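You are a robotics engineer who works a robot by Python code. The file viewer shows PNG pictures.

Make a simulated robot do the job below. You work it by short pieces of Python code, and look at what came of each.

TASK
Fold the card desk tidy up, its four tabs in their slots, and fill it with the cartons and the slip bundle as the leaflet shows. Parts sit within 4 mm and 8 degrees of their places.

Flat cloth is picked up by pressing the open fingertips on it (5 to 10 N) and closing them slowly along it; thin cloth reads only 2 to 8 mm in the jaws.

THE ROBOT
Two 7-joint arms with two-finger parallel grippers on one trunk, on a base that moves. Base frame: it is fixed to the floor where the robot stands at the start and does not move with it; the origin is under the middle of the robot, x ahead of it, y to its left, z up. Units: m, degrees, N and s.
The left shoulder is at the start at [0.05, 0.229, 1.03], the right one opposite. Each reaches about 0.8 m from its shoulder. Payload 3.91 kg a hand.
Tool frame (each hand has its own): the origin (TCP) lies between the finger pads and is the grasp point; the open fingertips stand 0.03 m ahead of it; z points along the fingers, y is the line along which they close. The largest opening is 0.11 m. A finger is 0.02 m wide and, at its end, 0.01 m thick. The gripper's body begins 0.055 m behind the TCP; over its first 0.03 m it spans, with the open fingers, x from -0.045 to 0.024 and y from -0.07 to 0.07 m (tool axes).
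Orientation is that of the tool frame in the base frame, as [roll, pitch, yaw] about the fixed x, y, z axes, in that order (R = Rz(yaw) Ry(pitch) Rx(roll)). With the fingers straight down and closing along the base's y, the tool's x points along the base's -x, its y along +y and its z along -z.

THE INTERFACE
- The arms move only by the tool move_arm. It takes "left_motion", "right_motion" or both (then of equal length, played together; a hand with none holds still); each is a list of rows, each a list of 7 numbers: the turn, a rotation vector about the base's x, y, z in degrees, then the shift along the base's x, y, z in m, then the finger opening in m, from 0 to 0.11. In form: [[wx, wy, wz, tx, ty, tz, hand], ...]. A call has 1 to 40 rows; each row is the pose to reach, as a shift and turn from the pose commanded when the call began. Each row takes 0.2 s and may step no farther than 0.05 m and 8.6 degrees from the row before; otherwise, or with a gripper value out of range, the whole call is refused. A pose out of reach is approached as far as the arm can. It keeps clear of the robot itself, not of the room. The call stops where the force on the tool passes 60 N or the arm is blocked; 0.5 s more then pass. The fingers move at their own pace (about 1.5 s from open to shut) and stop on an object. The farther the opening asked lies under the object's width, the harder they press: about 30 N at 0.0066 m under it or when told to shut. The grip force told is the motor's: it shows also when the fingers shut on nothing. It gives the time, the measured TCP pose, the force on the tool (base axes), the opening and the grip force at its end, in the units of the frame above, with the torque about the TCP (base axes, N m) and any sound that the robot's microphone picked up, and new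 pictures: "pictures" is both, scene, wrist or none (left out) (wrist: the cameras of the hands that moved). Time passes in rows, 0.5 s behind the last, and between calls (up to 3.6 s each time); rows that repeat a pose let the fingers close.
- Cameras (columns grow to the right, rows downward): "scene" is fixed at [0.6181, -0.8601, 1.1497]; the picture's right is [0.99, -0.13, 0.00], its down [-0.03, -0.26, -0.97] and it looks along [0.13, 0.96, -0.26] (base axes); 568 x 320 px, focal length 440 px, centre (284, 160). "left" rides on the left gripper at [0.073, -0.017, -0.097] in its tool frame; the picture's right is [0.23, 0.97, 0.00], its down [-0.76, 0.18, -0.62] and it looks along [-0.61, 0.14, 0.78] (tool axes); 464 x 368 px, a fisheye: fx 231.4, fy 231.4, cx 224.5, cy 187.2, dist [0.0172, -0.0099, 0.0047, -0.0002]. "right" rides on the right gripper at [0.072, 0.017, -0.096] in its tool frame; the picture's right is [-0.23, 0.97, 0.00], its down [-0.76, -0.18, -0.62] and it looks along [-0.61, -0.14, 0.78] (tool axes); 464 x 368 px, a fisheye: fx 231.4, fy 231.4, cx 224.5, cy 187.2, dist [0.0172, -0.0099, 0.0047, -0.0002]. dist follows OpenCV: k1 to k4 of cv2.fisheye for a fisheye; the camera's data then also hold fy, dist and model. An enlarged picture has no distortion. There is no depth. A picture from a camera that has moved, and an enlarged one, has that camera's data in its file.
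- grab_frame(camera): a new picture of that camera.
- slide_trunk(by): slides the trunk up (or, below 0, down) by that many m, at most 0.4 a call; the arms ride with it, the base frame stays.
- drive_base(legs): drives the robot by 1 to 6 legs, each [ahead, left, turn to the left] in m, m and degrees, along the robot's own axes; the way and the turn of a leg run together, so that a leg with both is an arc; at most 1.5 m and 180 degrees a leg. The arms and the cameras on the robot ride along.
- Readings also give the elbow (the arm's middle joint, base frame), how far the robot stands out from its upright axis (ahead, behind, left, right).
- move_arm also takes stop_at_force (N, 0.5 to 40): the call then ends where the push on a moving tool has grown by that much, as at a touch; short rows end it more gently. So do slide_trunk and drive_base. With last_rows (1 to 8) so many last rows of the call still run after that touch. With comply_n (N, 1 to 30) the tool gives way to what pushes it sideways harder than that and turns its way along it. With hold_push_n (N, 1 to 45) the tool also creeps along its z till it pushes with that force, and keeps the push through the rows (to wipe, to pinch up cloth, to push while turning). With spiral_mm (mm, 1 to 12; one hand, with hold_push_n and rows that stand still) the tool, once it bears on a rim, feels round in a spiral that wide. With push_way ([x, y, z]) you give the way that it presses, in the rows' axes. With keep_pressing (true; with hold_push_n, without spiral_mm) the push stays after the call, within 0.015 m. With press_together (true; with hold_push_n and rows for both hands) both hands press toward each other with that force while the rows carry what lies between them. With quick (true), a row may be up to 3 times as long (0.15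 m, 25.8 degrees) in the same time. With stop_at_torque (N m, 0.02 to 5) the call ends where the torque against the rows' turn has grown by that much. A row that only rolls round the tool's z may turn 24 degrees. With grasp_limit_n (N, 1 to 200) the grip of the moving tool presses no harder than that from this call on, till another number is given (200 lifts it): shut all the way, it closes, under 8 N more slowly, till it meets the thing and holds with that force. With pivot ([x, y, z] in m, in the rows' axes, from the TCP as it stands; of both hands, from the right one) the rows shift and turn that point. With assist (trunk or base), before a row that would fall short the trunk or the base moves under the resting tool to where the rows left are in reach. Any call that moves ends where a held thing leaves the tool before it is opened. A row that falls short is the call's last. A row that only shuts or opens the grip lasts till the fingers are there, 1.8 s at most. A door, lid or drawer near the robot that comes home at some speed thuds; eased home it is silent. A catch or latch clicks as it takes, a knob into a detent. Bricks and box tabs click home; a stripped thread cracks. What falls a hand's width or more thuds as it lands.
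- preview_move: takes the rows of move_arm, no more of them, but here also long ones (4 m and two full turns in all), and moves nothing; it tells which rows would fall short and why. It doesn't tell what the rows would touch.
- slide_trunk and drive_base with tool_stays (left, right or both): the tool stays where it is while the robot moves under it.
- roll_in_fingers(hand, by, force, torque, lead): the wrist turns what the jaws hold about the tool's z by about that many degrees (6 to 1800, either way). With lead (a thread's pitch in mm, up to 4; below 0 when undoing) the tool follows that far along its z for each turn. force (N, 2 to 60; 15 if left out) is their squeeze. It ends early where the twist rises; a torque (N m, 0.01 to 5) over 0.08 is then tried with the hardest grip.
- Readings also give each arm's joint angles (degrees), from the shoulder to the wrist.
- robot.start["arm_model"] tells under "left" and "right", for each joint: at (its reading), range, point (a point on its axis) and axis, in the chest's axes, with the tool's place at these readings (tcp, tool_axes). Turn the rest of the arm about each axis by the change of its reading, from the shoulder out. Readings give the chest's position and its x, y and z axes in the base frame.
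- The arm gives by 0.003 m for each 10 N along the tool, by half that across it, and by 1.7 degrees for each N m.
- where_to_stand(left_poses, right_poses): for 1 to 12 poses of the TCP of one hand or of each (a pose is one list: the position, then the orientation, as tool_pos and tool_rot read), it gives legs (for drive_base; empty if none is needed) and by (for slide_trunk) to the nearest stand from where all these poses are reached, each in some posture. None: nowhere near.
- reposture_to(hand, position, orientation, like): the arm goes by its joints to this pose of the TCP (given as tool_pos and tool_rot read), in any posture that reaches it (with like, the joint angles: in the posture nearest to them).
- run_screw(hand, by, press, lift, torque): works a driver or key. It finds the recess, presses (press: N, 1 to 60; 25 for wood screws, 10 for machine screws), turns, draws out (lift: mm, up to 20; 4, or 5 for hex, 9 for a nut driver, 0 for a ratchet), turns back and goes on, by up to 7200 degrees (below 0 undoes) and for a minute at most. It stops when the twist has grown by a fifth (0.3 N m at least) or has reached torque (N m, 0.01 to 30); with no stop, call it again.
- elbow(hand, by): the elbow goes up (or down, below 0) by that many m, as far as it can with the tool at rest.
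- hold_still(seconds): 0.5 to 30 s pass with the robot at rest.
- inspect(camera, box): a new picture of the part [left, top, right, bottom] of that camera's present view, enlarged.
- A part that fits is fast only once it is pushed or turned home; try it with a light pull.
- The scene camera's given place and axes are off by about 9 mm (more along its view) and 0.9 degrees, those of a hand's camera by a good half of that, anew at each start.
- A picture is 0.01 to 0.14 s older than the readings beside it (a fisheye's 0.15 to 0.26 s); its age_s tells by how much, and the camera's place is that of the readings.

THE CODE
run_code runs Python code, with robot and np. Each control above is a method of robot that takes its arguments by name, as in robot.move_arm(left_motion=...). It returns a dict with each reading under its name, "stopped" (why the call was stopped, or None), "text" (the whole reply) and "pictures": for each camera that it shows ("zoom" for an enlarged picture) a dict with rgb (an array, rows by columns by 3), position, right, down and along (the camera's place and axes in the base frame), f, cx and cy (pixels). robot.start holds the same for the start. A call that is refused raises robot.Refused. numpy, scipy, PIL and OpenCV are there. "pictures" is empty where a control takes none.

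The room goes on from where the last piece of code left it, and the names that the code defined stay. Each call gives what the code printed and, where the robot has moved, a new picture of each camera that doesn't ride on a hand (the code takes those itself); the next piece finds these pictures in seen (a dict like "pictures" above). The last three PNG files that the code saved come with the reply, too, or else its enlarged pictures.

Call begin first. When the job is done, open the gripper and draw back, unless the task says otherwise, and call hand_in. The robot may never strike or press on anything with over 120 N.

Request:
begin()

```text
The code runs in /workdir/runs/start0.
time: 0.0
left_tool_pos: [0.4723, 0.0912, 1.0379]
left_tool_rot: [-180.0, -0.1, -180.0]
left_ft_force: [-0.1, -0.1, -0.1]
left_moment: [0.01, 0.01, 0.01]
left_gripper_width: 0.1101
left_grasp_force: 0.1
left_joint angles: [102.0, 21.9, -70.3, 82.4, -81.3, 115.2, -115.7]
left_elbow: [0.3399, 0.3281, 1.0981]
right_tool_pos: [0.4277, -0.2175, 1.0808]
right_tool_rot: [179.9, 0.0, -180.0]
right_ft_force: [-0.6, 0.9, 0.5]
right_moment: [0.03, 0.0, 0.02]
right_gripper_width: 0.11
right_grasp_force: 0.1
right_joint angles: [115.7, 43.9, -80.6, 93.4, -68.0, 115.2, -124.0]
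right_elbow: [0.2632, -0.4279, 1.1352]
trunk travel left (down, up): [-0.25, 0.253]
robot x, y, heading: [0.0024, -0.0027, 0.2]
stands out: [0.517, 0.295, 0.398, 0.496]
chest position: [-0.0009, -0.0006, 1.0308]
chest axes: [[1.0, 0.0, 0.0], [0.0, 1.0, 0.0], [0.0, 0.0, 1.0]]
at 0 s; pictures: scene
```

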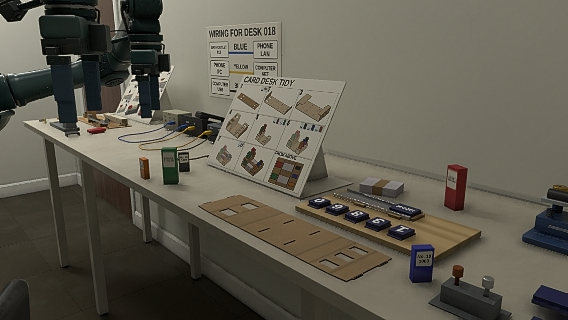

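```python
from PIL import Image
import cv2
def save(p,name):
    Image.fromarray(p['rgb']).save(name)
print(robot.start.keys())
r=robot.inspect(camera='scene',box=[205,70,350,200])
save(r['pictures']['zoom'],'leaf.png')
print(r['pictures']['zoom']['rgb'].shape)
for c in ['left','right']:
    r=robot.grab_frame(camera=c)
    save(r['pictures'][c],c+'.png')
    print({k:v for k,v in r['pictures'][c].items() if k!='rgb'})
print(robot.start['arm_model'])
```

```text
dict_keys(['stopped', 'text', 'time', 'left_tool_pos', 'left_tool_rot', 'left_ft_force', 'left_moment', 'left_gripper_width', 'left_grasp_force', 'left_joint angles', 'left_elbow', 'right_tool_pos', 'right_tool_rot', 'right_ft_force', 'right_moment', 'right_gripper_width', 'right_grasp_force', 'right_joint angles', 'right_elbow', 'trunk travel left (down, up)', 'robot x, y, heading', 'stands out', 'chest position', 'chest axes', 'pictures', 'arm_model'])
(320, 568, 3)
{'position': array([0.3986, 0.0761, 1.1363]), 'right': array([-0.2274,  0.9738,  0.0011]), 'down': array([0.7623, 0.1773, 0.6225]), 'along': array([ 0.606 ,  0.1424, -0.7826]), 'f': 231.4, 'cx': 224.5, 'cy': 187.2, 'fy': 231.4, 'dist': array([ 0.0172, -0.0099,  0.0047, -0.0002]), 'model': 'fisheye', 'age_s': 0.192}
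{'position': array([ 0.354 , -0.199 ,  1.1762]), 'right': array([ 2.276e-01,  9.737e-01, -1.000e-04]), 'down': array([ 0.7614, -0.178 ,  0.6234]), 'along': array([ 0.607 , -0.142 , -0.7819]), 'f': 231.4, 'cx': 224.5, 'cy': 187.2, 'fy': 231.4, 'dist': array([ 0.0172, -0.0099,  0.0047, -0.0002]), 'model': 'fisheye', 'age_s': 0.22}
{'left': {'at': [101.99, 21.93, -70.27, 82.37, -81.26, 115.16, -115.67], 'range': [[-66.0, 170.0], [-23.0, 147.0], [-147.0, 147.0], [2.0, 144.0], [-164.0, 164.0], [-115.0, 115.0], [-172.0, 172.0]], 'point': [[0.05, 0.1646, 0.0], [0.05, 0.229, 0.0], [0.1344, 0.2637, 0.0179], [0.3368, 0.3273, 0.0678], [0.3916, 0.2587, 0.1114], [0.4716, 0.0923, 0.1981], [0.4716, 0.0923, 0.1431]], 'axis': [[0.0, -1.0, 0.0], [-0.2078, 0.0, 0.9782], [-0.9074, -0.3735, -0.1928], [0.3189, -0.3131, -0.8946], [-0.3919, 0.8158, -0.4253], [0.9014, 0.433, 0.0], [-0.0001, 0.0001, 1.0]], 'slides': [False, False, False, False, False, False, False], 'tcp': [0.4716, 0.0923, 0.0081], 'tool_axes': [[-1.0, 0.0002, -0.0001], [0.0002, 1.0, -0.0001], [0.0001, -0.0001, -1.0]]}, 'right': {'at': [115.75, 43.86, -80.58, 93.37, -68.02, 115.16, -123.96], 'range': [[-66.0, 170.0], [-23.0, 147.0], [-147.0, 147.0], [2.0, 144.0], [-164.0, 164.0], [-115.0, 115.0], [-172.0, 172.0]], 'point': [[0.05, -0.1646, 0.0], [0.05, -0.229, 0.0], [0.1104, -0.2934, 0.0291], [0.2622, -0.4296, 0.106], [0.3243, -0.3705, 0.1536], [0.4275, -0.2174, 0.2403], [0.4275, -0.2174, 0.1853]], 'axis': [[0.0, -1.0, 0.0], [0.4344, 0.0, -0.9007], [0.6494, -0.6929, 0.3132], [-0.5307, -0.118, 0.8393], [0.5056, 0.7507, 0.4252], [-0.8294, 0.5586, -0.0001], [0.0001, 0.0, -1.0]], 'slides': [False, False, False, False, False, False, False], 'tcp': [0.4275, -0.2174, 0.0503], 'tool_axes': [[-1.0, 0.0, -0.0001], [0.0, 1.0, 0.0], [0.0001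, 0.0, -1.0]]}}
at 0 s; pictures: leaf.png, left.png, right.png
```

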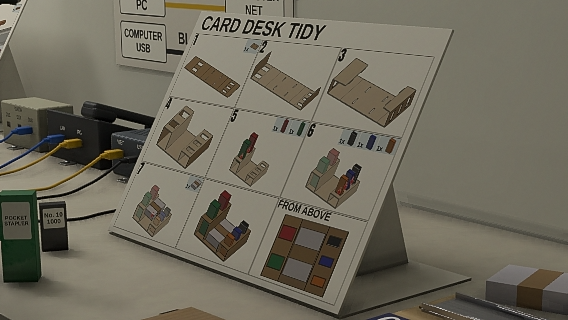

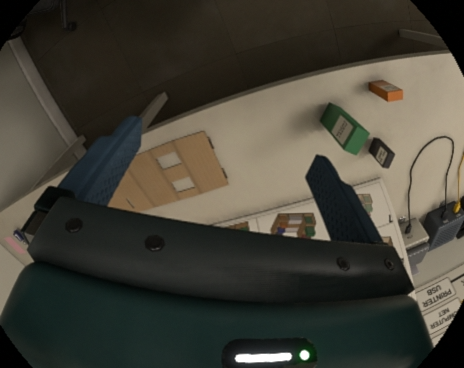

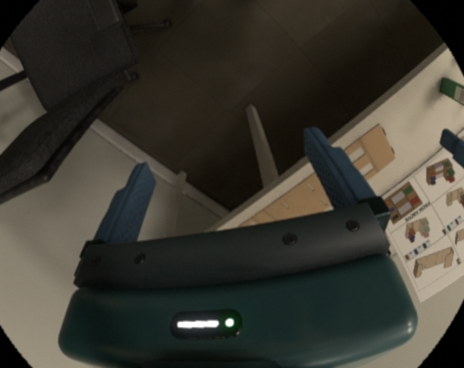

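```python
def zoom(cam,box,name,scale=1):
    r=robot.inspect(camera=cam,box=box)
    p=r['pictures']['zoom']
    im=Image.fromarray(p['rgb'])
    if scale!=1: im=im.resize((int(im.width*scale),int(im.height*scale)),Image.LANCZOS)
    im.save(name)
    return p
p=zoom('scene',[235,76,335,132],'a.png',2)
p=zoom('scene',[215,108,315,164],'b.png',2)
p=zoom('scene',[208,140,308,196],'c.png',2)
print({k:v for k,v in p.items() if k!='rgb'})
```

```text
{'position': array([ 0.6181, -0.8601,  1.1497]), 'right': array([ 0.9914, -0.1309,  0.    ]), 'down': array([-0.0341, -0.2583, -0.9655]), 'along': array([ 0.1264,  0.9572, -0.2606]), 'f': 2496.9, 'cx': 431.7, 'cy': 114.6, 'age_s': 0.088}
at 0 s; pictures: a.png, b.png, c.png
```

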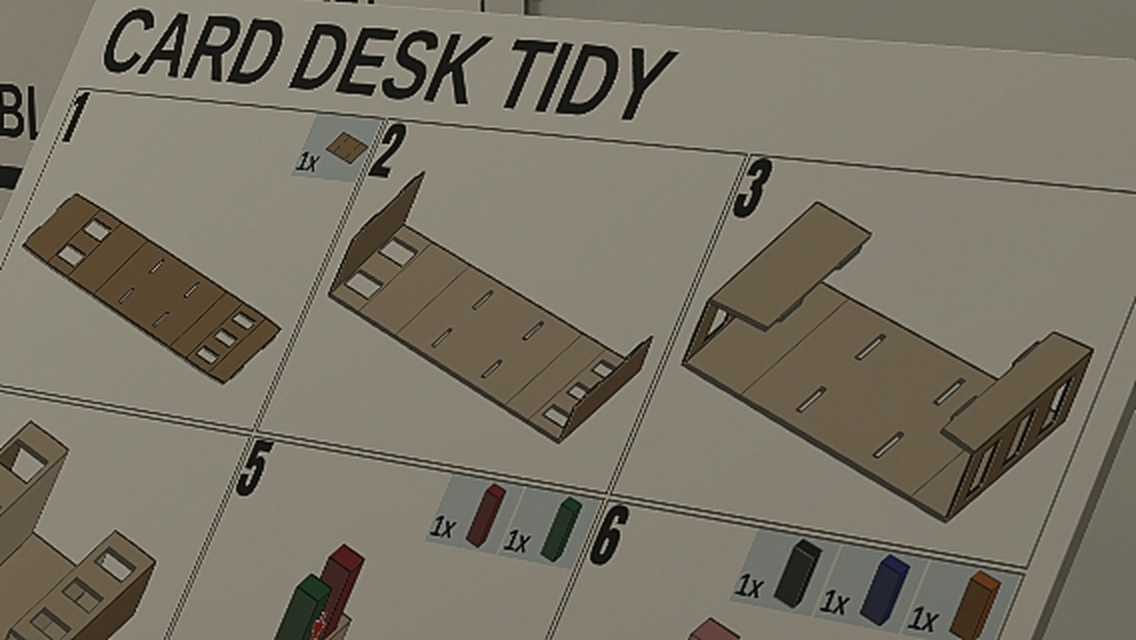

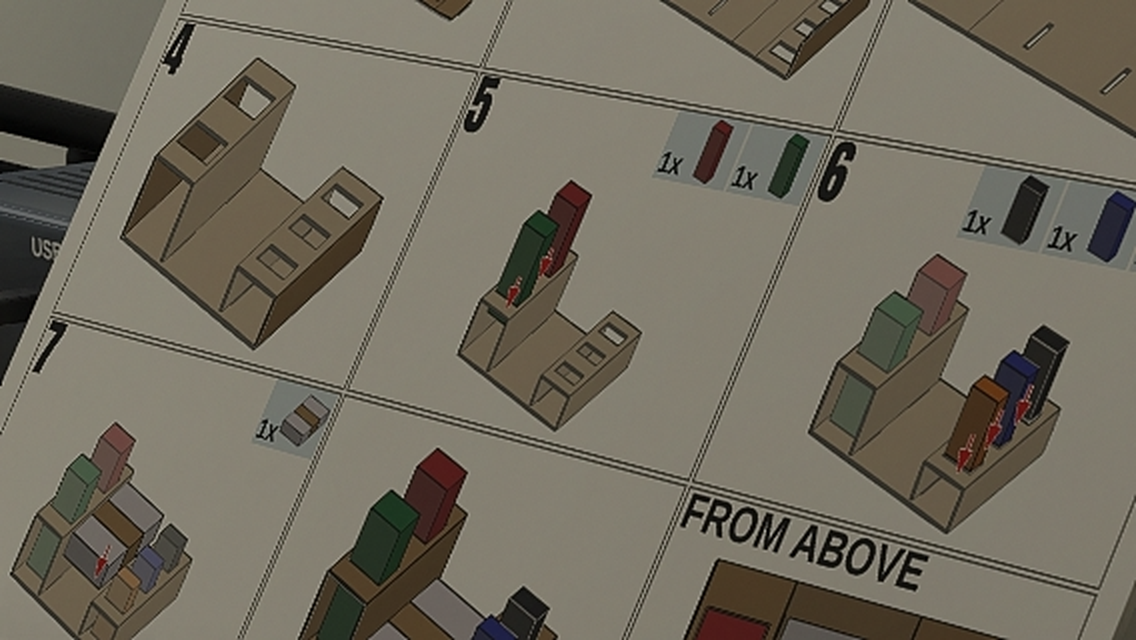

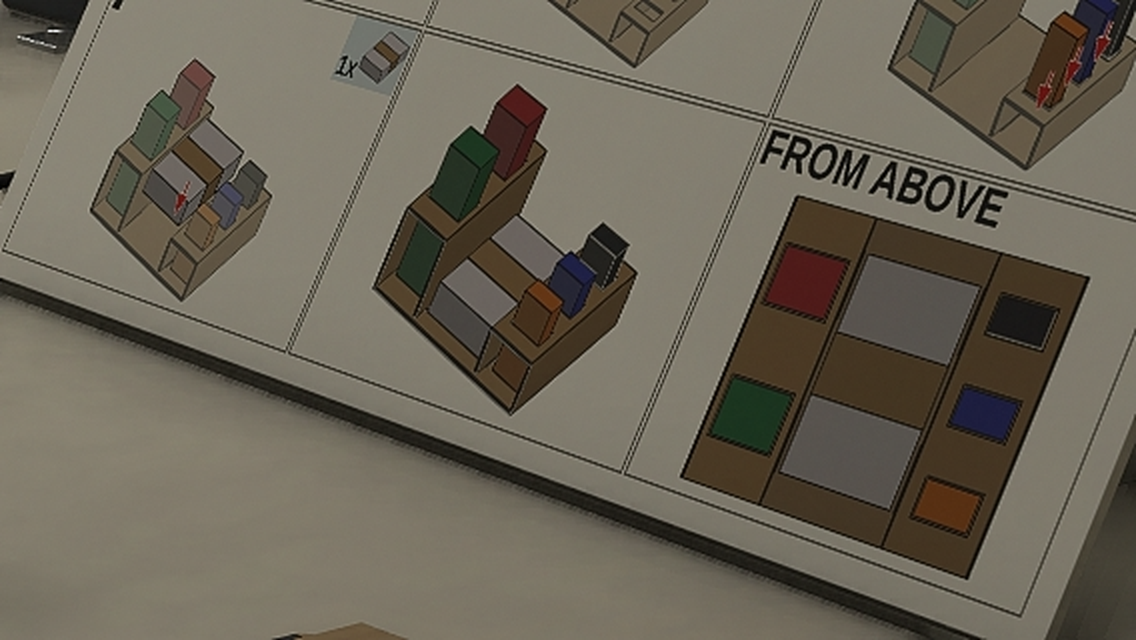

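```python
p=zoom('scene',[190,180,400,298],'a.png',2)
p=zoom('scene',[330,140,540,258],'b.png',2)
p=zoom('scene',[110,110,240,200],'c.png',2)
```

```text
at 0 s; pictures: a.png, b.png, c.png
```

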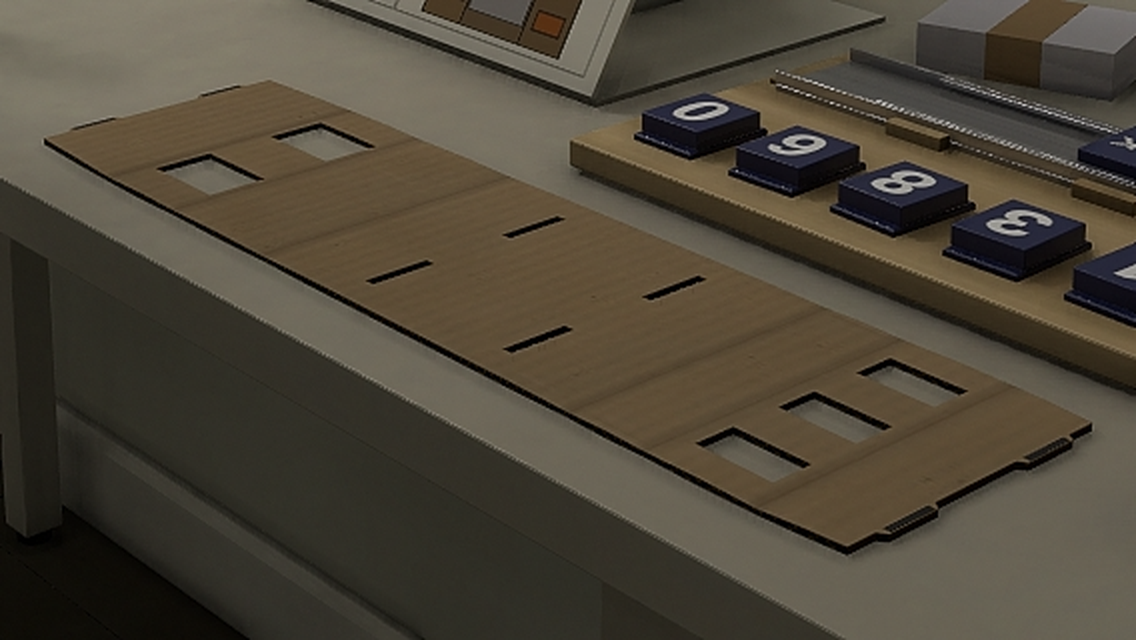

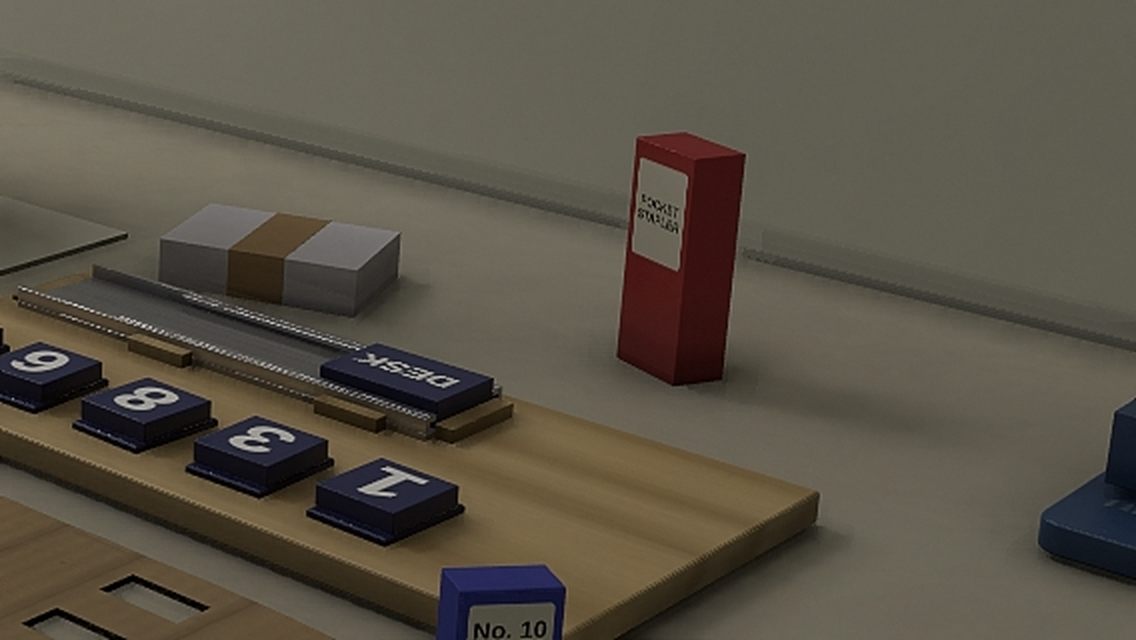

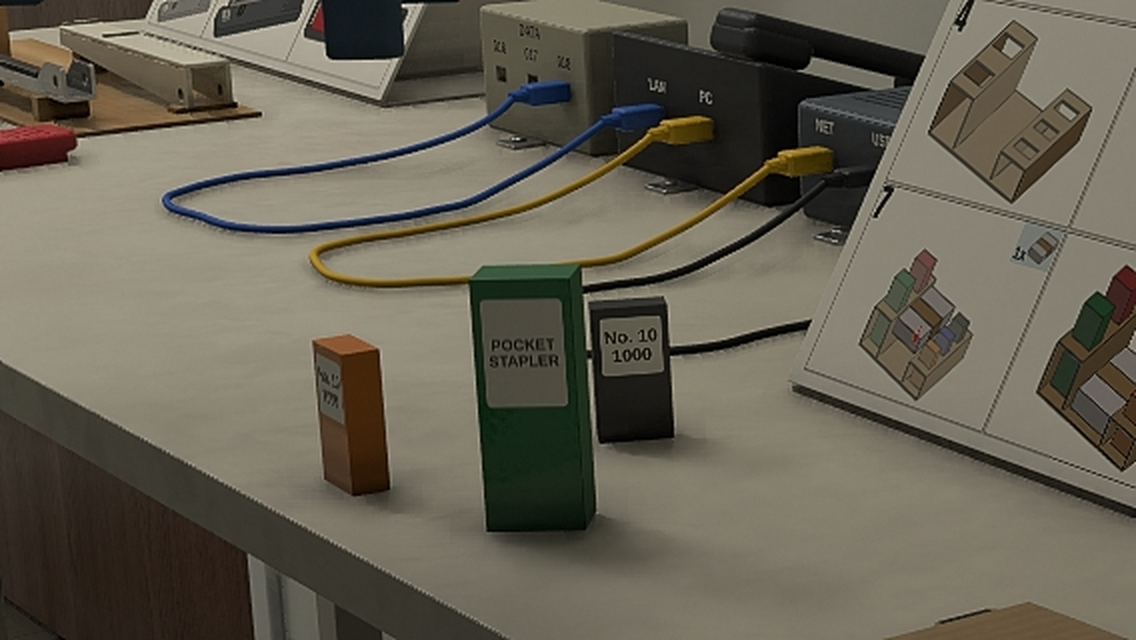

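```python
from scipy.spatial.transform import Rotation as Rot
def ray(p,u,v):
    if p.get('model')=='fisheye':
        K=np.array([[p['f'],0,p['cx']],[0,p['fy'],p['cy']],[0,0,1.]])
        x,y=(u-p['cx'])/p['f'],(v-p['cy'])/p['fy']
        td=np.hypot(x,y); th=td; k=p['dist']
        for i in range(20):
            f=th*(1+k[0]*th**2+k[1]*th**4+k[2]*th**6+k[3]*th**8)-td
            df=1+3*k[0]*th**2+5*k[1]*th**4+7*k[2]*th**6+9*k[3]*th**8
            th-=f/df
        s=np.sin(th)/max(td,1e-9)
        d=np.array(p['right'])*x*s+np.array(p['down'])*y*s+np.array(p['along'])*np.cos(th)
    else:
        d=np.array(p['right'])*(u-p['cx'])/p['f']+np.array(p['down'])*(v-p['cy'])/p['f']+np.array(p['along'])
    return np.array(p['position']),d/np.linalg.norm(d)
def proj(p,X):
    X=np.atleast_2d(X)-np.array(p['position'])
    x,y,z=X@np.array(p['right']),X@np.array(p['down']),X@np.array(p['along'])
    if p.get('model')=='fisheye':
        r=np.hypot(x,y); th=np.arctan2(r,z); k=p['dist']
        td=th*(1+k[0]*th**2+k[1]*th**4+k[2]*th**6+k[3]*th**8)
        return np.c_[p['cx']+p['f']*td*x/r,p['cy']+p['fy']*td*y/r]
    return np.c_[p['cx']+p['f']*x/z,p['cy']+p['f']*y/z]
def onz(p,u,v,z):
    o,d=ray(p,u,v); return o+d*(z-o[2])/d[2]
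def tri(obs):
    A=np.zeros((3,3));b=np.zeros(3);R=[]
    for p,u,v in obs:
        o,d=ray(p,u,v);M=np.eye(3)-np.outer(d,d);A+=M;b+=M@o;R.append((M,o))
    X=np.linalg.solve(A,b)
    return X,[round(float(np.linalg.norm(M@(X-o))),4) for M,o in R]
np.set_printoptions(precision=4,suppress=True,linewidth=160)
S0=robot.start['pictures']['scene']
pL=zoom('left',[110,90,260,240],'a.png',2)
pR=zoom('right',[230,100,410,240],'b.png',2)
pS=zoom('scene',[190,180,400,298],'c.png',2)
print(pL['rgb'].shape,pR['rgb'].shape)
print({k:v for k,v in pL.items() if k!='rgb'})
```

```text
(464, 464, 3) (464, 464, 3)
{'position': array([0.3986, 0.0761, 1.1363]), 'right': array([-0.2274,  0.9738,  0.0011]), 'down': array([0.7623, 0.1773, 0.6225]), 'along': array([ 0.606 ,  0.1424, -0.7826]), 'f': 627.4, 'cx': 360.3, 'cy': 305.3, 'age_s': 0.192}
at 0 s; pictures: a.png, b.png, c.png
```

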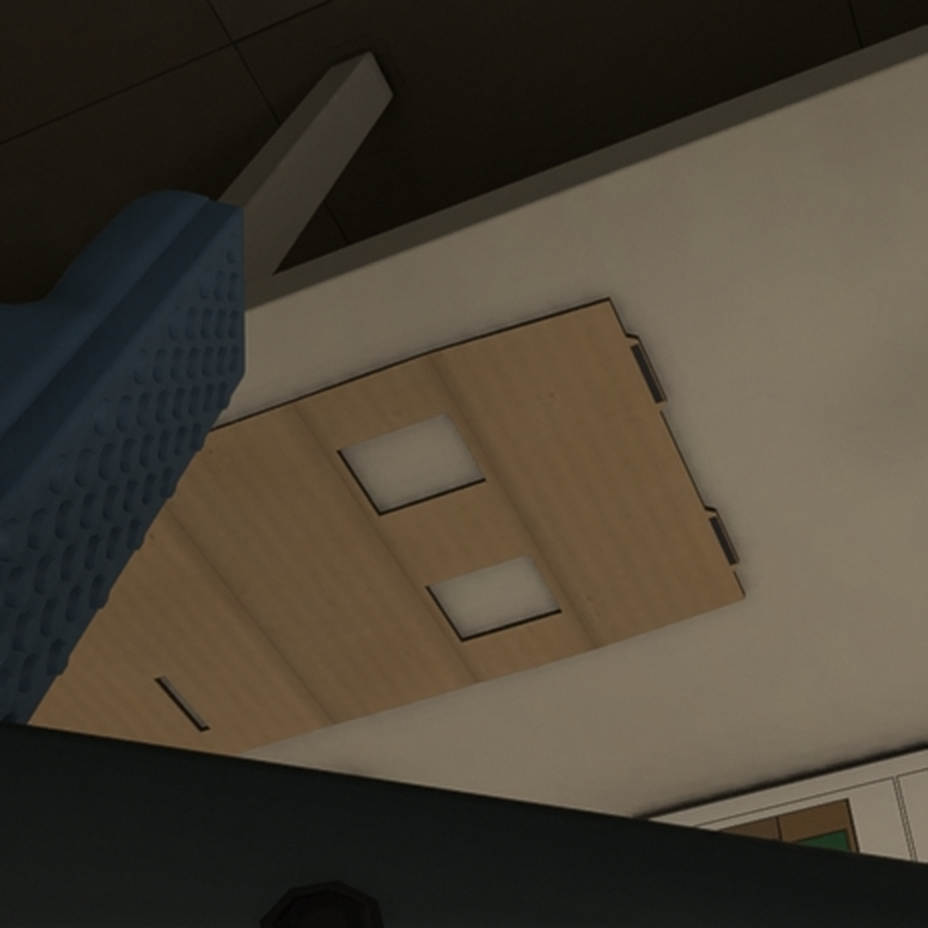

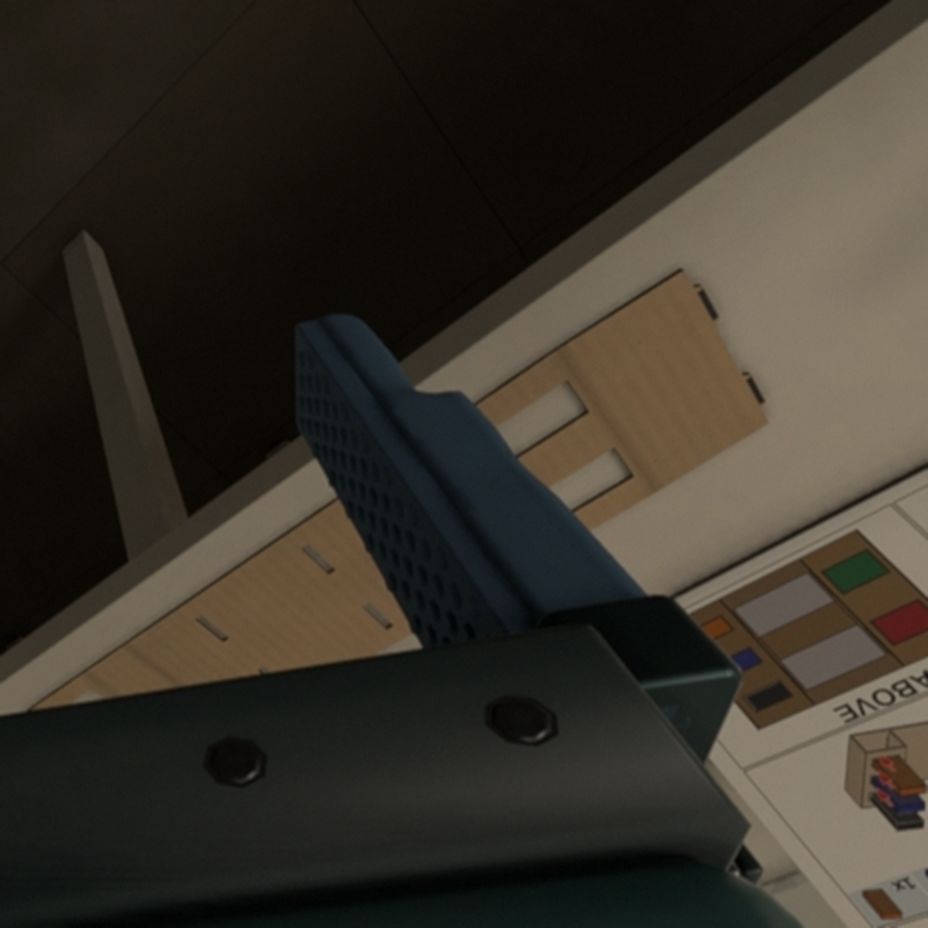

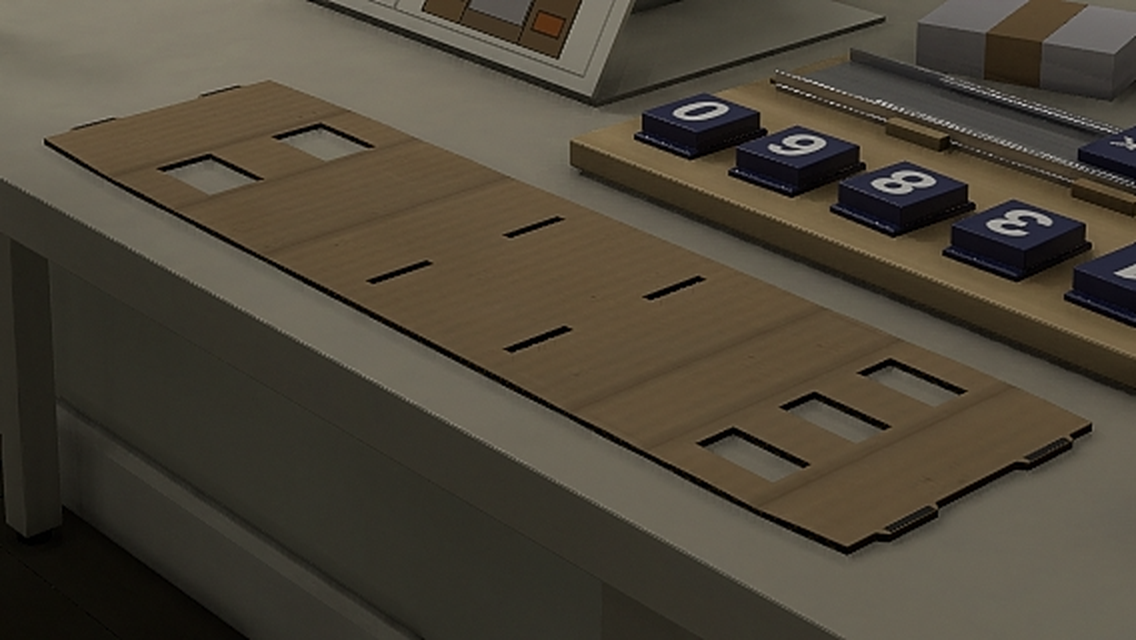

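```python
def T2(*obs): return tri([(p,(u+.5)/2-.5,(v+.5)/2-.5) for p,u,v in obs])
print(T2((pL,609,300),(pR,682,271),(pS,45,139)))
print(T2((pL,745,596),(pR,767,422),(pS,271,81)))
print(T2((pL,609,300),(pR,682,271)))
print(T2((pL,745,596),(pR,767,422)))
print('hole',T2((pL,486,481),(pR,588,413),(pS,207,155)))
print('hole',T2((pL,562,611),(pR,634,476),(pS,320,124)))
print('slot',T2((pL,209,729),(pR,332,570),(pS,430,261)))
```

```text
(array([0.5557, 0.075 , 0.7976]), [0.0053, 0.0074, 0.0065])
(array([0.65  , 0.1381, 0.7968]), [0.0064, 0.0073, 0.0062])
(array([0.5664, 0.0802, 0.7827]), [0.0026, 0.0026])
(array([0.6685, 0.1483, 0.7772]), [0.0005, 0.0005])
hole (array([0.622 , 0.0475, 0.799 ]), [0.0061, 0.0066, 0.0071])
hole (array([0.6684, 0.0789, 0.7984]), [0.0063, 0.0063, 0.0064])
slot (array([ 0.7152, -0.0521,  0.7981]), [0.0376, 0.0244, 0.0212])
at 0 s; pictures: none, as the robot has not moved
```

```python
def ortho(p,x0,x1,y0,y1,z,res=0.001,ang=0):
    # image up = +x, left = +y
    xs=np.arange(x1,x0,-res); ys=np.arange(y1,y0,-res)
    Xg,Yg=np.meshgrid(xs,ys,indexing='ij')
    P=np.c_[Xg.ravel(),Yg.ravel(),np.full(Xg.size,z)]
    uv=proj(p,P).astype(np.float32)
    return cv2.remap(p['rgb'],uv[:,0].reshape(Xg.shape),uv[:,1].reshape(Xg.shape),cv2.INTER_CUBIC)
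o=ortho(S0,0.2,1.4,-0.7,0.7,0.79,0.00125)
o=o.copy()
for x in np.arange(0.2,1.41,0.1):
    r=int((1.4-x)/0.00125); cv2.line(o,(0,r),(o.shape[1],r),(255,255,0),1); cv2.putText(o,'%.1f'%x,(2,r-2),0,0.4,(255,255,0))
for y in np.arange(-0.7,0.71,0.1):
    c=int((0.7-y)/0.00125); cv2.line(o,(c,0),(c,o.shape[0]),(255,255,0),1); cv2.putText(o,'%.1f'%y,(c+2,12),0,0.4,(255,255,0))
Image.fromarray(o).save('a.png')
```

```text
at 0 s; pictures: a.png
```

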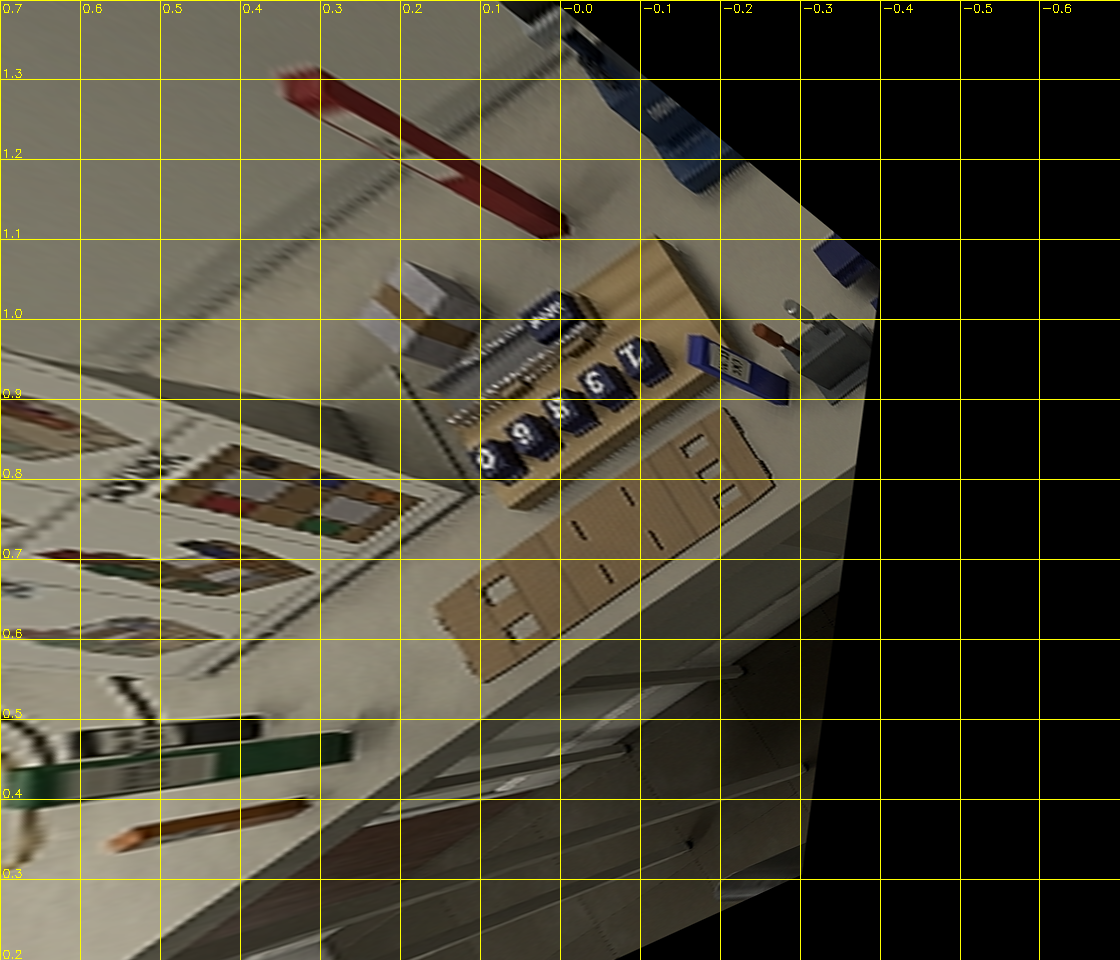

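```python
def grid(o,x0,x1,y0,y1,res,step):
    o=np.ascontiguousarray(o)
    for x in np.arange(np.ceil(x0/step)*step,x1+1e-6,step):
        r=int(round((x1-x)/res)); cv2.line(o,(0,r),(o.shape[1],r),(255,255,0),1); cv2.putText(o,'%.2f'%x,(2,r-2),0,0.4,(255,255,0))
    for y in np.arange(np.ceil(y0/step)*step,y1+1e-6,step):
        c=int(round((y1-y)/res)); cv2.line(o,(c,0),(c,o.shape[0]),(255,255,0),1); cv2.putText(o,'%.2f'%y,(c+2,12),0,0.4,(255,255,0))
    return o
def gam(im,g=0.6): return (255*(im/255.)**g).astype(np.uint8)
R0=robot.grab_frame(camera='right')['pictures']['right']
L0=robot.grab_frame(camera='left')['pictures']['left']
o=gam(ortho(R0,-0.4,1.6,-2.0,0.6,0.0,0.0025),0.5)
Image.fromarray(grid(o,-0.4,1.6,-2.0,0.6,0.0025,0.2)).save('a.png')
Image.fromarray(gam(R0['rgb'],0.5)).resize((928,736),Image.LANCZOS).save('b.png')
Image.fromarray(gam(L0['rgb'],0.5)).resize((928,736),Image.LANCZOS).save('c.png')
```

```text
at 0 s; pictures: a.png, b.png, c.png
```

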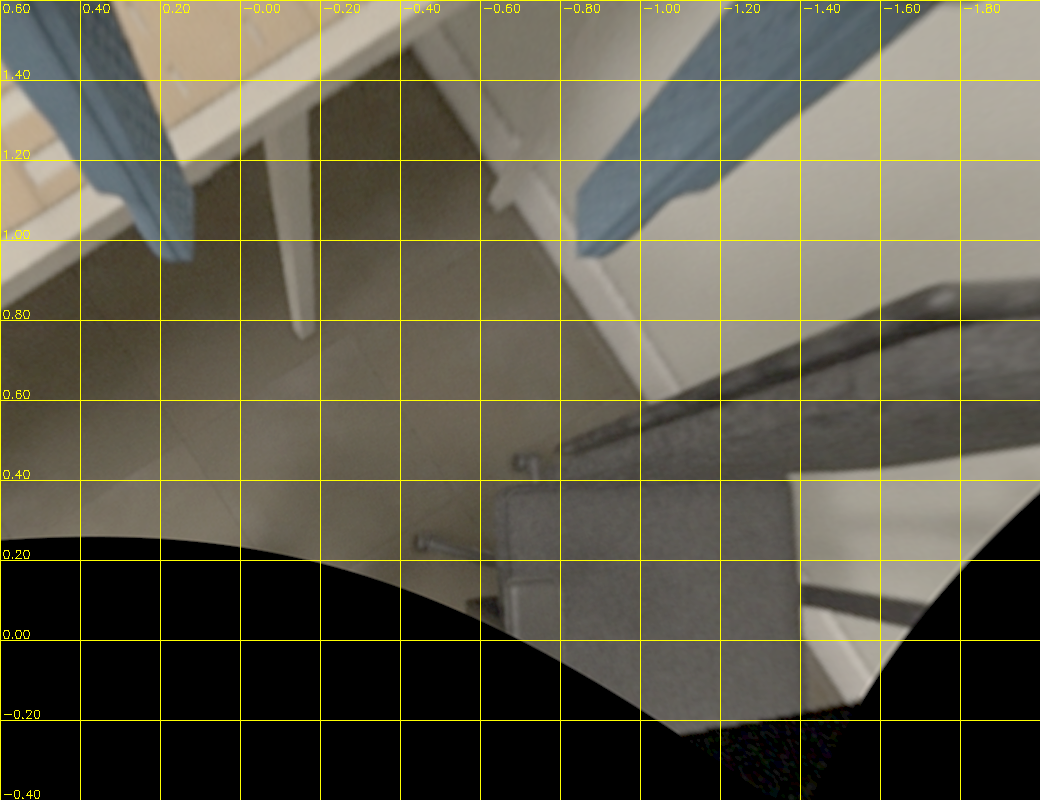

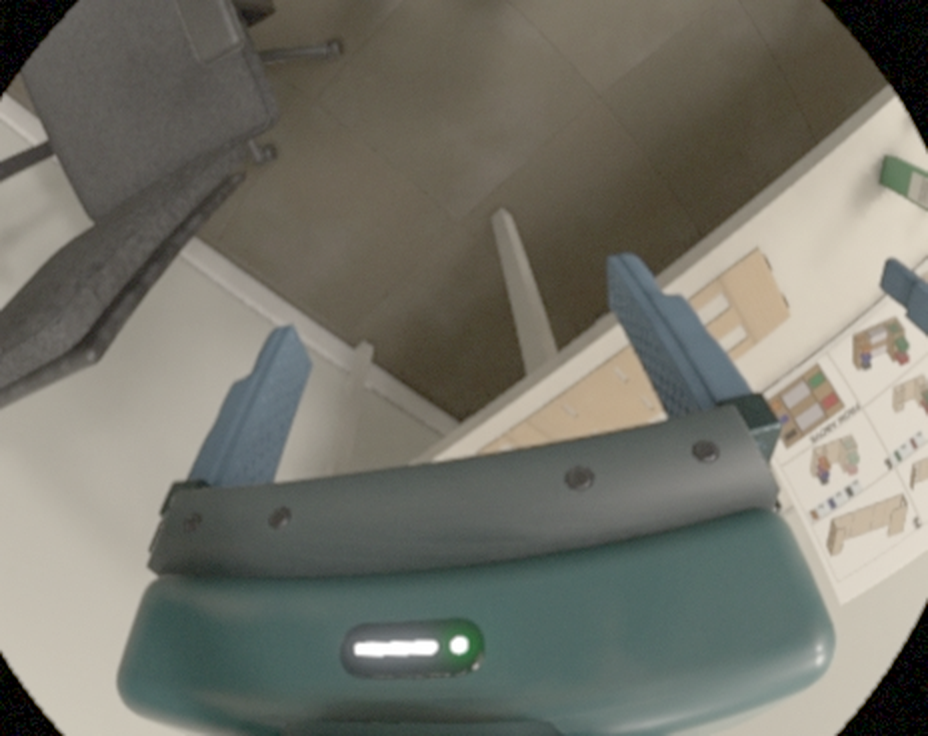

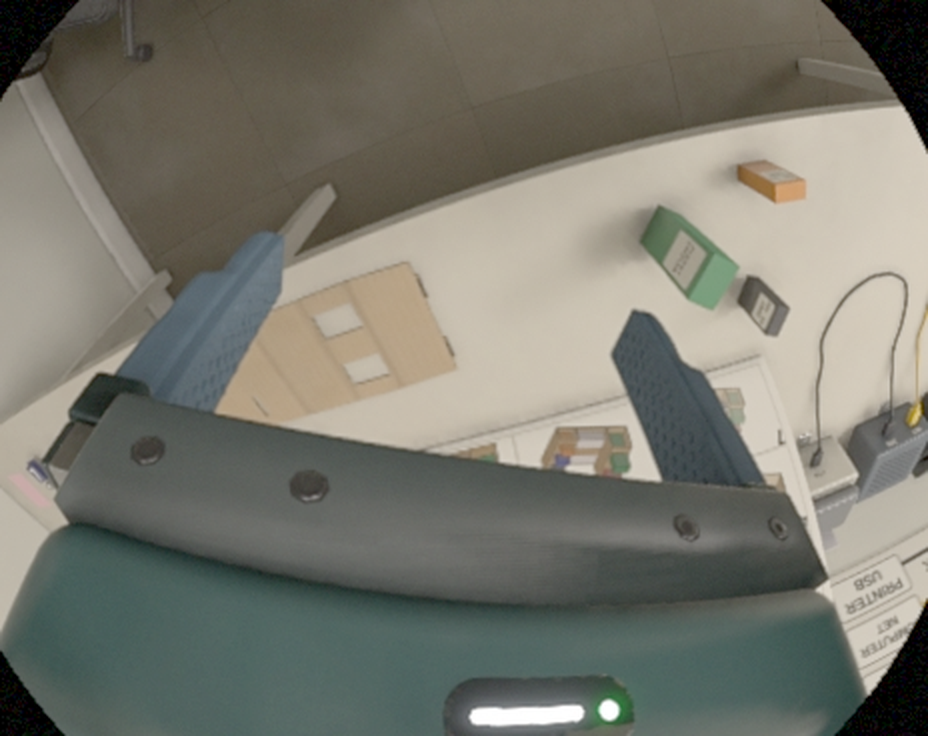

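```python
ST=dict(robot.start)
def upd(r):
    for k,v in r.items():
        if k not in('pictures',): ST[k]=v
    return r
def pose(h):
    return np.array(ST[h+'_tool_pos'],float),Rot.from_euler('xyz',ST[h+'_tool_rot'],degrees=True)
def brief(r=None):
    r=r or ST
    print('t',r.get('time'),'stopped',r.get('stopped'))
    for h in('left','right'):
        print(' ',h,np.array(r[h+'_tool_pos']),np.array(r[h+'_tool_rot']),'F',np.array(r[h+'_ft_force']),'M',np.array(r[h+'_moment']),'w',r[h+'_gripper_width'],'g',r[h+'_grasp_force'],'\n     q',np.array(r[h+'_joint angles']),'elb',np.array(r[h+'_elbow']))
    extra=[l for l in r['text'].split('\n') if not l.startswith(('left_','right_','time','trunk travel','robot x','stands out','chest'))]
    if extra: print('  ',extra)
GR={'left':0.11,'right':0.11}
def Rtool(z,y=None,x=None):
    z=np.array(z,float);z/=np.linalg.norm(z)
    if y is not None:
        y=np.array(y,float);y=y-z*(y@z);y/=np.linalg.norm(y);x=np.cross(y,z)
    else:
        x=np.array(x,float);x=x-z*(x@z);x/=np.linalg.norm(x);y=np.cross(z,x)
    return Rot.from_matrix(np.c_[x,y,z])
def Rdown(yaw,tilt=0):
    # yaw: heading that the camera looks to; tilt>0: fingers lean ahead (away from the camera side)
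    return Rot.from_euler('z',yaw,degrees=True)*Rot.from_euler('y',-tilt,degrees=True)*Rot.from_matrix(np.diag([-1.,1,-1]))
def rows_to(h,wps,g=None,step=0.03,astep=6,start=None,nmin=1):
    p0,R0=start or pose(h); rows=[]; pa,Ra=p0,R0
    g=GR[h] if g is None else g
    for p,R in wps:
        p=np.array(p,float); R=Ra if R is None else R
        rv=(R*Ra.inv()).as_rotvec()
        n=int(max(nmin,np.ceil(np.linalg.norm(p-pa)/step),np.ceil(np.degrees(np.linalg.norm(rv))/astep)))
        for i in range(1,n+1):
            Ri=Rot.from_rotvec(rv*i/n)*Ra; pi=pa+(p-pa)*i/n
            rows.append(list((Ri*R0.inv()).as_rotvec(degrees=True))+list(pi-p0)+[g])
        pa,Ra=p,R
    return [[float(v) for v in r] for r in rows]
def go(h,p,R=None,g=None,step=0.03,astep=6,show=True,via=(),**kw):
    rows=rows_to(h,list(via)+[(p,R)],g,step,astep)
    if g is not None: GR[h]=g
    r=upd(robot.move_arm(**{h+'_motion':rows},**kw))
    if show: brief(r)
    return r
def prev(h,p,R=None,via=()):
    r=robot.preview_move(**{h+'_motion':rows_to(h,list(via)+[(p,R)],None,0.045,8)})
    return r['text']
p,R=pose('right')
print(prev('right',[0.40,-0.25,1.12],Rdown(0,-45)))
r=robot.hold_still(seconds=0.5); print(r['text']); print([ (k,type(v)) for k,v in r.items()][:6]); print(r['left_tool_pos'],r['left_tool_rot'])
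```

```text
right hand would fall short: row 5, 6 (row 5: joint 3, 6 at its end (1 is at the shoulder); short by 0.011 m and 8.0 degrees; the last pose is in reach with the trunk moved by 0.15 m; with assist the robot looks for a place from which the rows are in reach)
time: 0.5
left_tool_pos: [0.4723, 0.0912, 1.0379]
left_tool_rot: [-180.0, -0.1, -180.0]
left_ft_force: [-0.5, -0.6, -0.8]
left_mean force: [0.08, -0.35, 0.17]
left_moment: [-0.01, -0.02, 0.01]
left_gripper_width: 0.1101
left_grasp_force: 0.0
left_joint angles: [102.0, 21.9, -70.3, 82.4, -81.3, 115.2, -115.7]
left_elbow: [0.3399, 0.3281, 1.0981]
right_tool_pos: [0.4277, -0.2174, 1.0808]
right_tool_rot: [179.9, 0.0, -180.0]
right_ft_force: [0.2, 0.6, 1.0]
right_mean force: [-0.22, 0.26, 0.15]
right_moment: [-0.03, 0.02, -0.01]
right_gripper_width: 0.11
right_grasp_force: 0.2
right_joint angles: [115.8, 43.9, -80.6, 93.4, -68.0, 115.2, -124.0]
right_elbow: [0.2632, -0.4279, 1.1352]
trunk travel left (down, up): [-0.25, 0.253]
robot x, y, heading: [0.0024, -0.0027, 0.2]
stands out: [0.517, 0.295, 0.398, 0.496]
chest position: [-0.0009, -0.0006, 1.0308]
chest axes: [[1.0, 0.0, 0.0], [0.0, 1.0, 0.0], [0.0, 0.0, 1.0]]
[('stopped', <class 'NoneType'>), ('text', <class 'str'>), ('time', <class 'float'>), ('left_tool_pos', <class 'list'>), ('left_tool_rot', <class 'list'>), ('left_ft_force', <class 'list'>)]
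[0.4723, 0.0912, 1.0379] [-180.0, -0.1, -180.0]
at 1 s; pictures: scene
```

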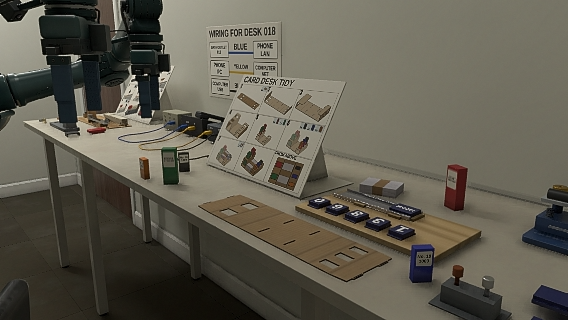

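```python
def grab(c): 
    robot.hold_still(seconds=0.5) if False else None
    return robot.grab_frame(camera=c)['pictures'][c]
p,R=pose('right')
go('right',p,Rdown(-90),astep=8)
Ra=grab('right')
go('right',p,Rdown(-175),astep=8)
Rb=grab('right')
Image.fromarray(gam(Ra['rgb'],0.5)).resize((928,736),Image.LANCZOS).save('b.png')
Image.fromarray(gam(Rb['rgb'],0.5)).resize((928,736),Image.LANCZOS).save('c.png')
o=gam(ortho(Rb,-0.6,1.0,-1.2,0.6,0.0,0.002),0.5)
Image.fromarray(grid(o,-0.6,1.0,-1.2,0.6,0.002,0.2)).save('a.png')
```

```text
t 3.4 stopped None
  left [0.4723 0.0911 1.0379] [-180.    -0.1 -180. ] F [ 0.3 -0.4 -0.5] M [ 0.    0.01 -0.01] w 0.1101 g 0.1 
     q [ 102.1   21.9  -70.3   82.3  -81.2  115.2 -115.7] elb [0.3399 0.3281 1.0981]
  right [ 0.4278 -0.2177  1.0804] [-179.7   -0.1   89.8] F [ 0.1 -0.6  0.1] M [ 0.04 -0.03  0.  ] w 0.11 g 0.0 
     q [ 135.9   42.5 -109.1   93.1  -56.2  101.9  -41.3] elb [ 0.2236 -0.4268  1.1995]
   ["right joints allow a turn about the tool's z of: [230.0, -130.0]"]
t 6.0 stopped None
  left [0.4723 0.0914 1.038 ] [-180.    -0.1 -180. ] F [-0.6 -0.5 -0.4] M [-0.02  0.02 -0.01] w 0.1101 g 0.0 
     q [ 102.    21.9  -70.3   82.3  -81.2  115.2 -115.7] elb [0.3399 0.3281 1.0981]
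  right [ 0.427  -0.2176  1.0815] [179.8   0.    5. ] F [-0.4 -0.1 -0.8] M [ 0.04 -0.02 -0.02] w 0.11 g 0.0 
     q [ 146.5   38.6 -124.3   93.4  -48.9   94.6   38.1] elb [ 0.2014 -0.4087  1.2342]
   ["right joints allow a turn about the tool's z of: [140.0, -220.0]"]
at 6 s; pictures: scene, b.png, c.png, a.png
```

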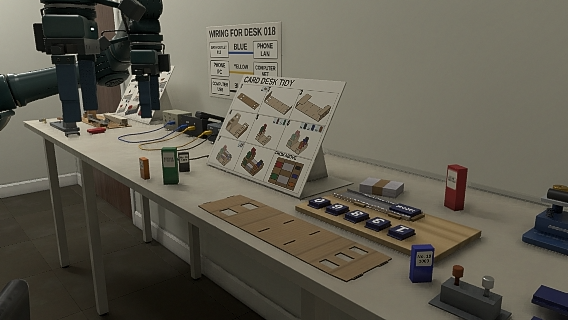

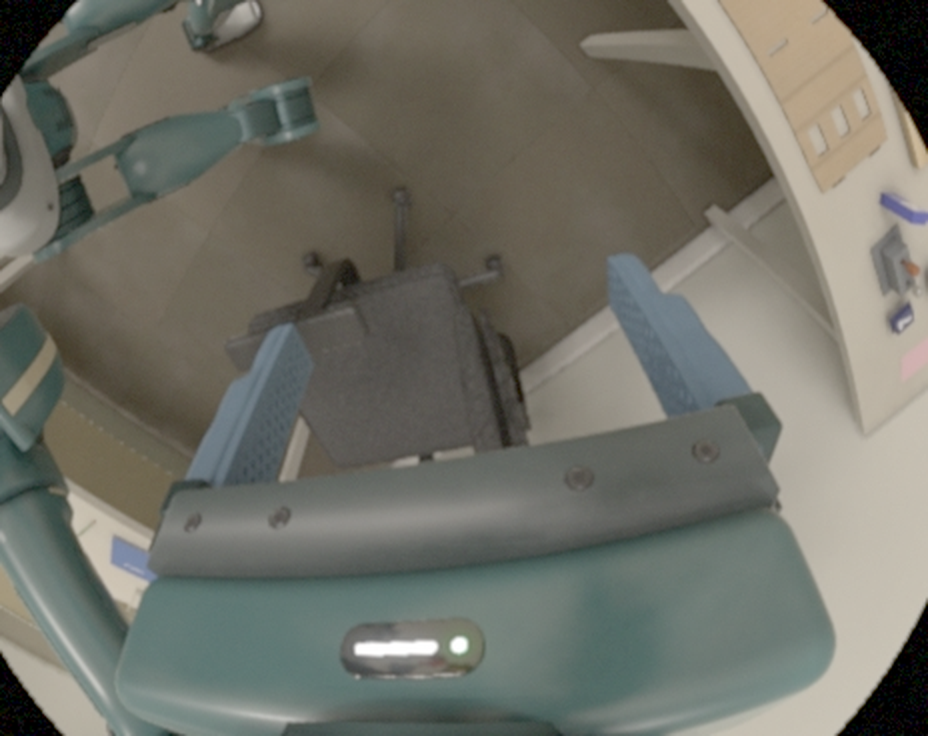

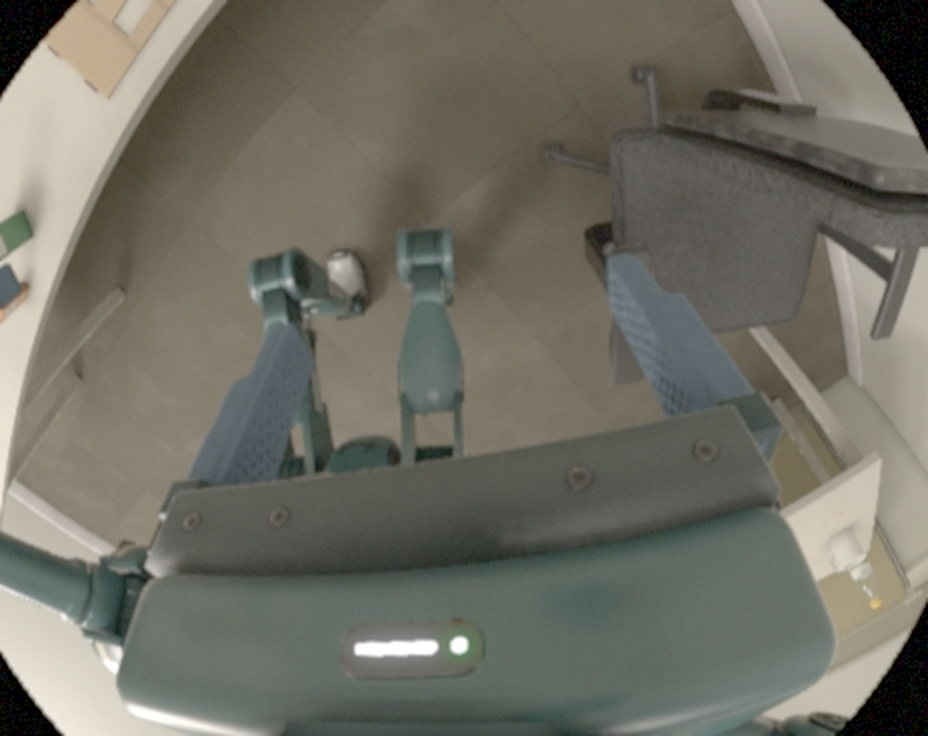

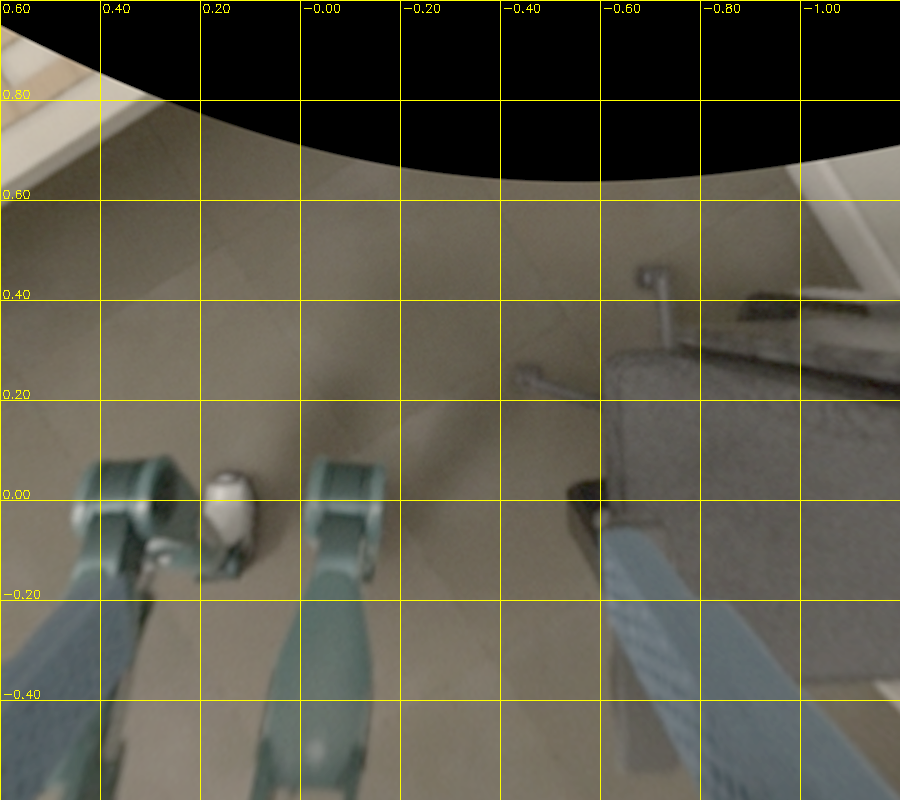

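```python
print('back top',T2((R0,97,355),(Rb,875,185)))
print('back low',T2((R0,243,178),(Rb,665,120)))
print('seat corner',T2((R0,277,118),(Rb,615,135),(Ra,445,265)))
print('arm front',T2((R0,245,48),(Rb,610,248),(Ra,352,307)))
print('arm rear',T2((Rb,612,383),(Ra,225,348)))
print('wheel',T2((R0,335,48),(Rb,552,153),(Ra,400,195)))
AM=robot.start['arm_model']
def fk(h,q,full=False):
    m=AM[h]; T=np.eye(4); pts=[]; axs=[]
    for i in range(7):
        a=np.array(m['axis'][i]);a/=np.linalg.norm(a);p=np.array(m['point'][i])
        pts.append(T[:3,:3]@p+T[:3,3]); axs.append(T[:3,:3]@a)
        R=Rot.from_rotvec(a*np.radians(q[i]-m['at'][i])).as_matrix()
        Ti=np.eye(4);Ti[:3,:3]=R;Ti[:3,3]=p-R@p
        T=T@Ti
    p=T[:3,:3]@np.array(m['tcp'])+T[:3,3]; R=T[:3,:3]@np.array(m['tool_axes']).T
    return (p,R,np.array(pts),np.array(axs)) if full else (p,R)
print(fk('right',ST['right_joint angles'],True)[:3],ST['chest position'],pose('right')[0],pose('right')[1].as_matrix())
```

```text
back top (array([ 0.4424, -0.4654,  0.9724]), [0.0022, 0.0022])
back low (array([ 0.4162, -0.4815,  0.6201]), [0.0002, 0.0002])
seat corner (array([ 0.3597, -0.4767,  0.44  ]), [0.0028, 0.0052, 0.0068])
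arm front (array([ 0.2734, -0.3852,  0.7001]), [0.0034, 0.0077, 0.0089])
arm rear (array([ 0.0598, -0.4042,  0.6845]), [0.004, 0.004])
wheel (array([ 0.2415, -0.4511,  0.0002]), [0.0038, 0.005, 0.0084])
(array([ 0.4269, -0.2173,  0.0515]), array([[ 0.9962,  0.0873,  0.0019],
       [ 0.0873, -0.9962, -0.0025],
       [ 0.0017,  0.0026, -1.    ]]), array([[ 0.05  , -0.1646,  0.    ],
       [ 0.05  , -0.229 ,  0.    ],
       [ 0.0901, -0.287 ,  0.0606],
       [ 0.1988, -0.4095,  0.2044],
       [ 0.2781, -0.3557,  0.2252],
       [ 0.4266, -0.2168,  0.2415],
       [ 0.4267, -0.2169,  0.1865]])) [-0.0001, -0.0003, 1.0295] [ 0.427  -0.2176  1.0815] [[ 0.9962  0.0872  0.0003]
 [ 0.0872 -0.9962 -0.0035]
 [ 0.      0.0035 -1.    ]]
at 6 s; pictures: none, as the robot has not moved
```

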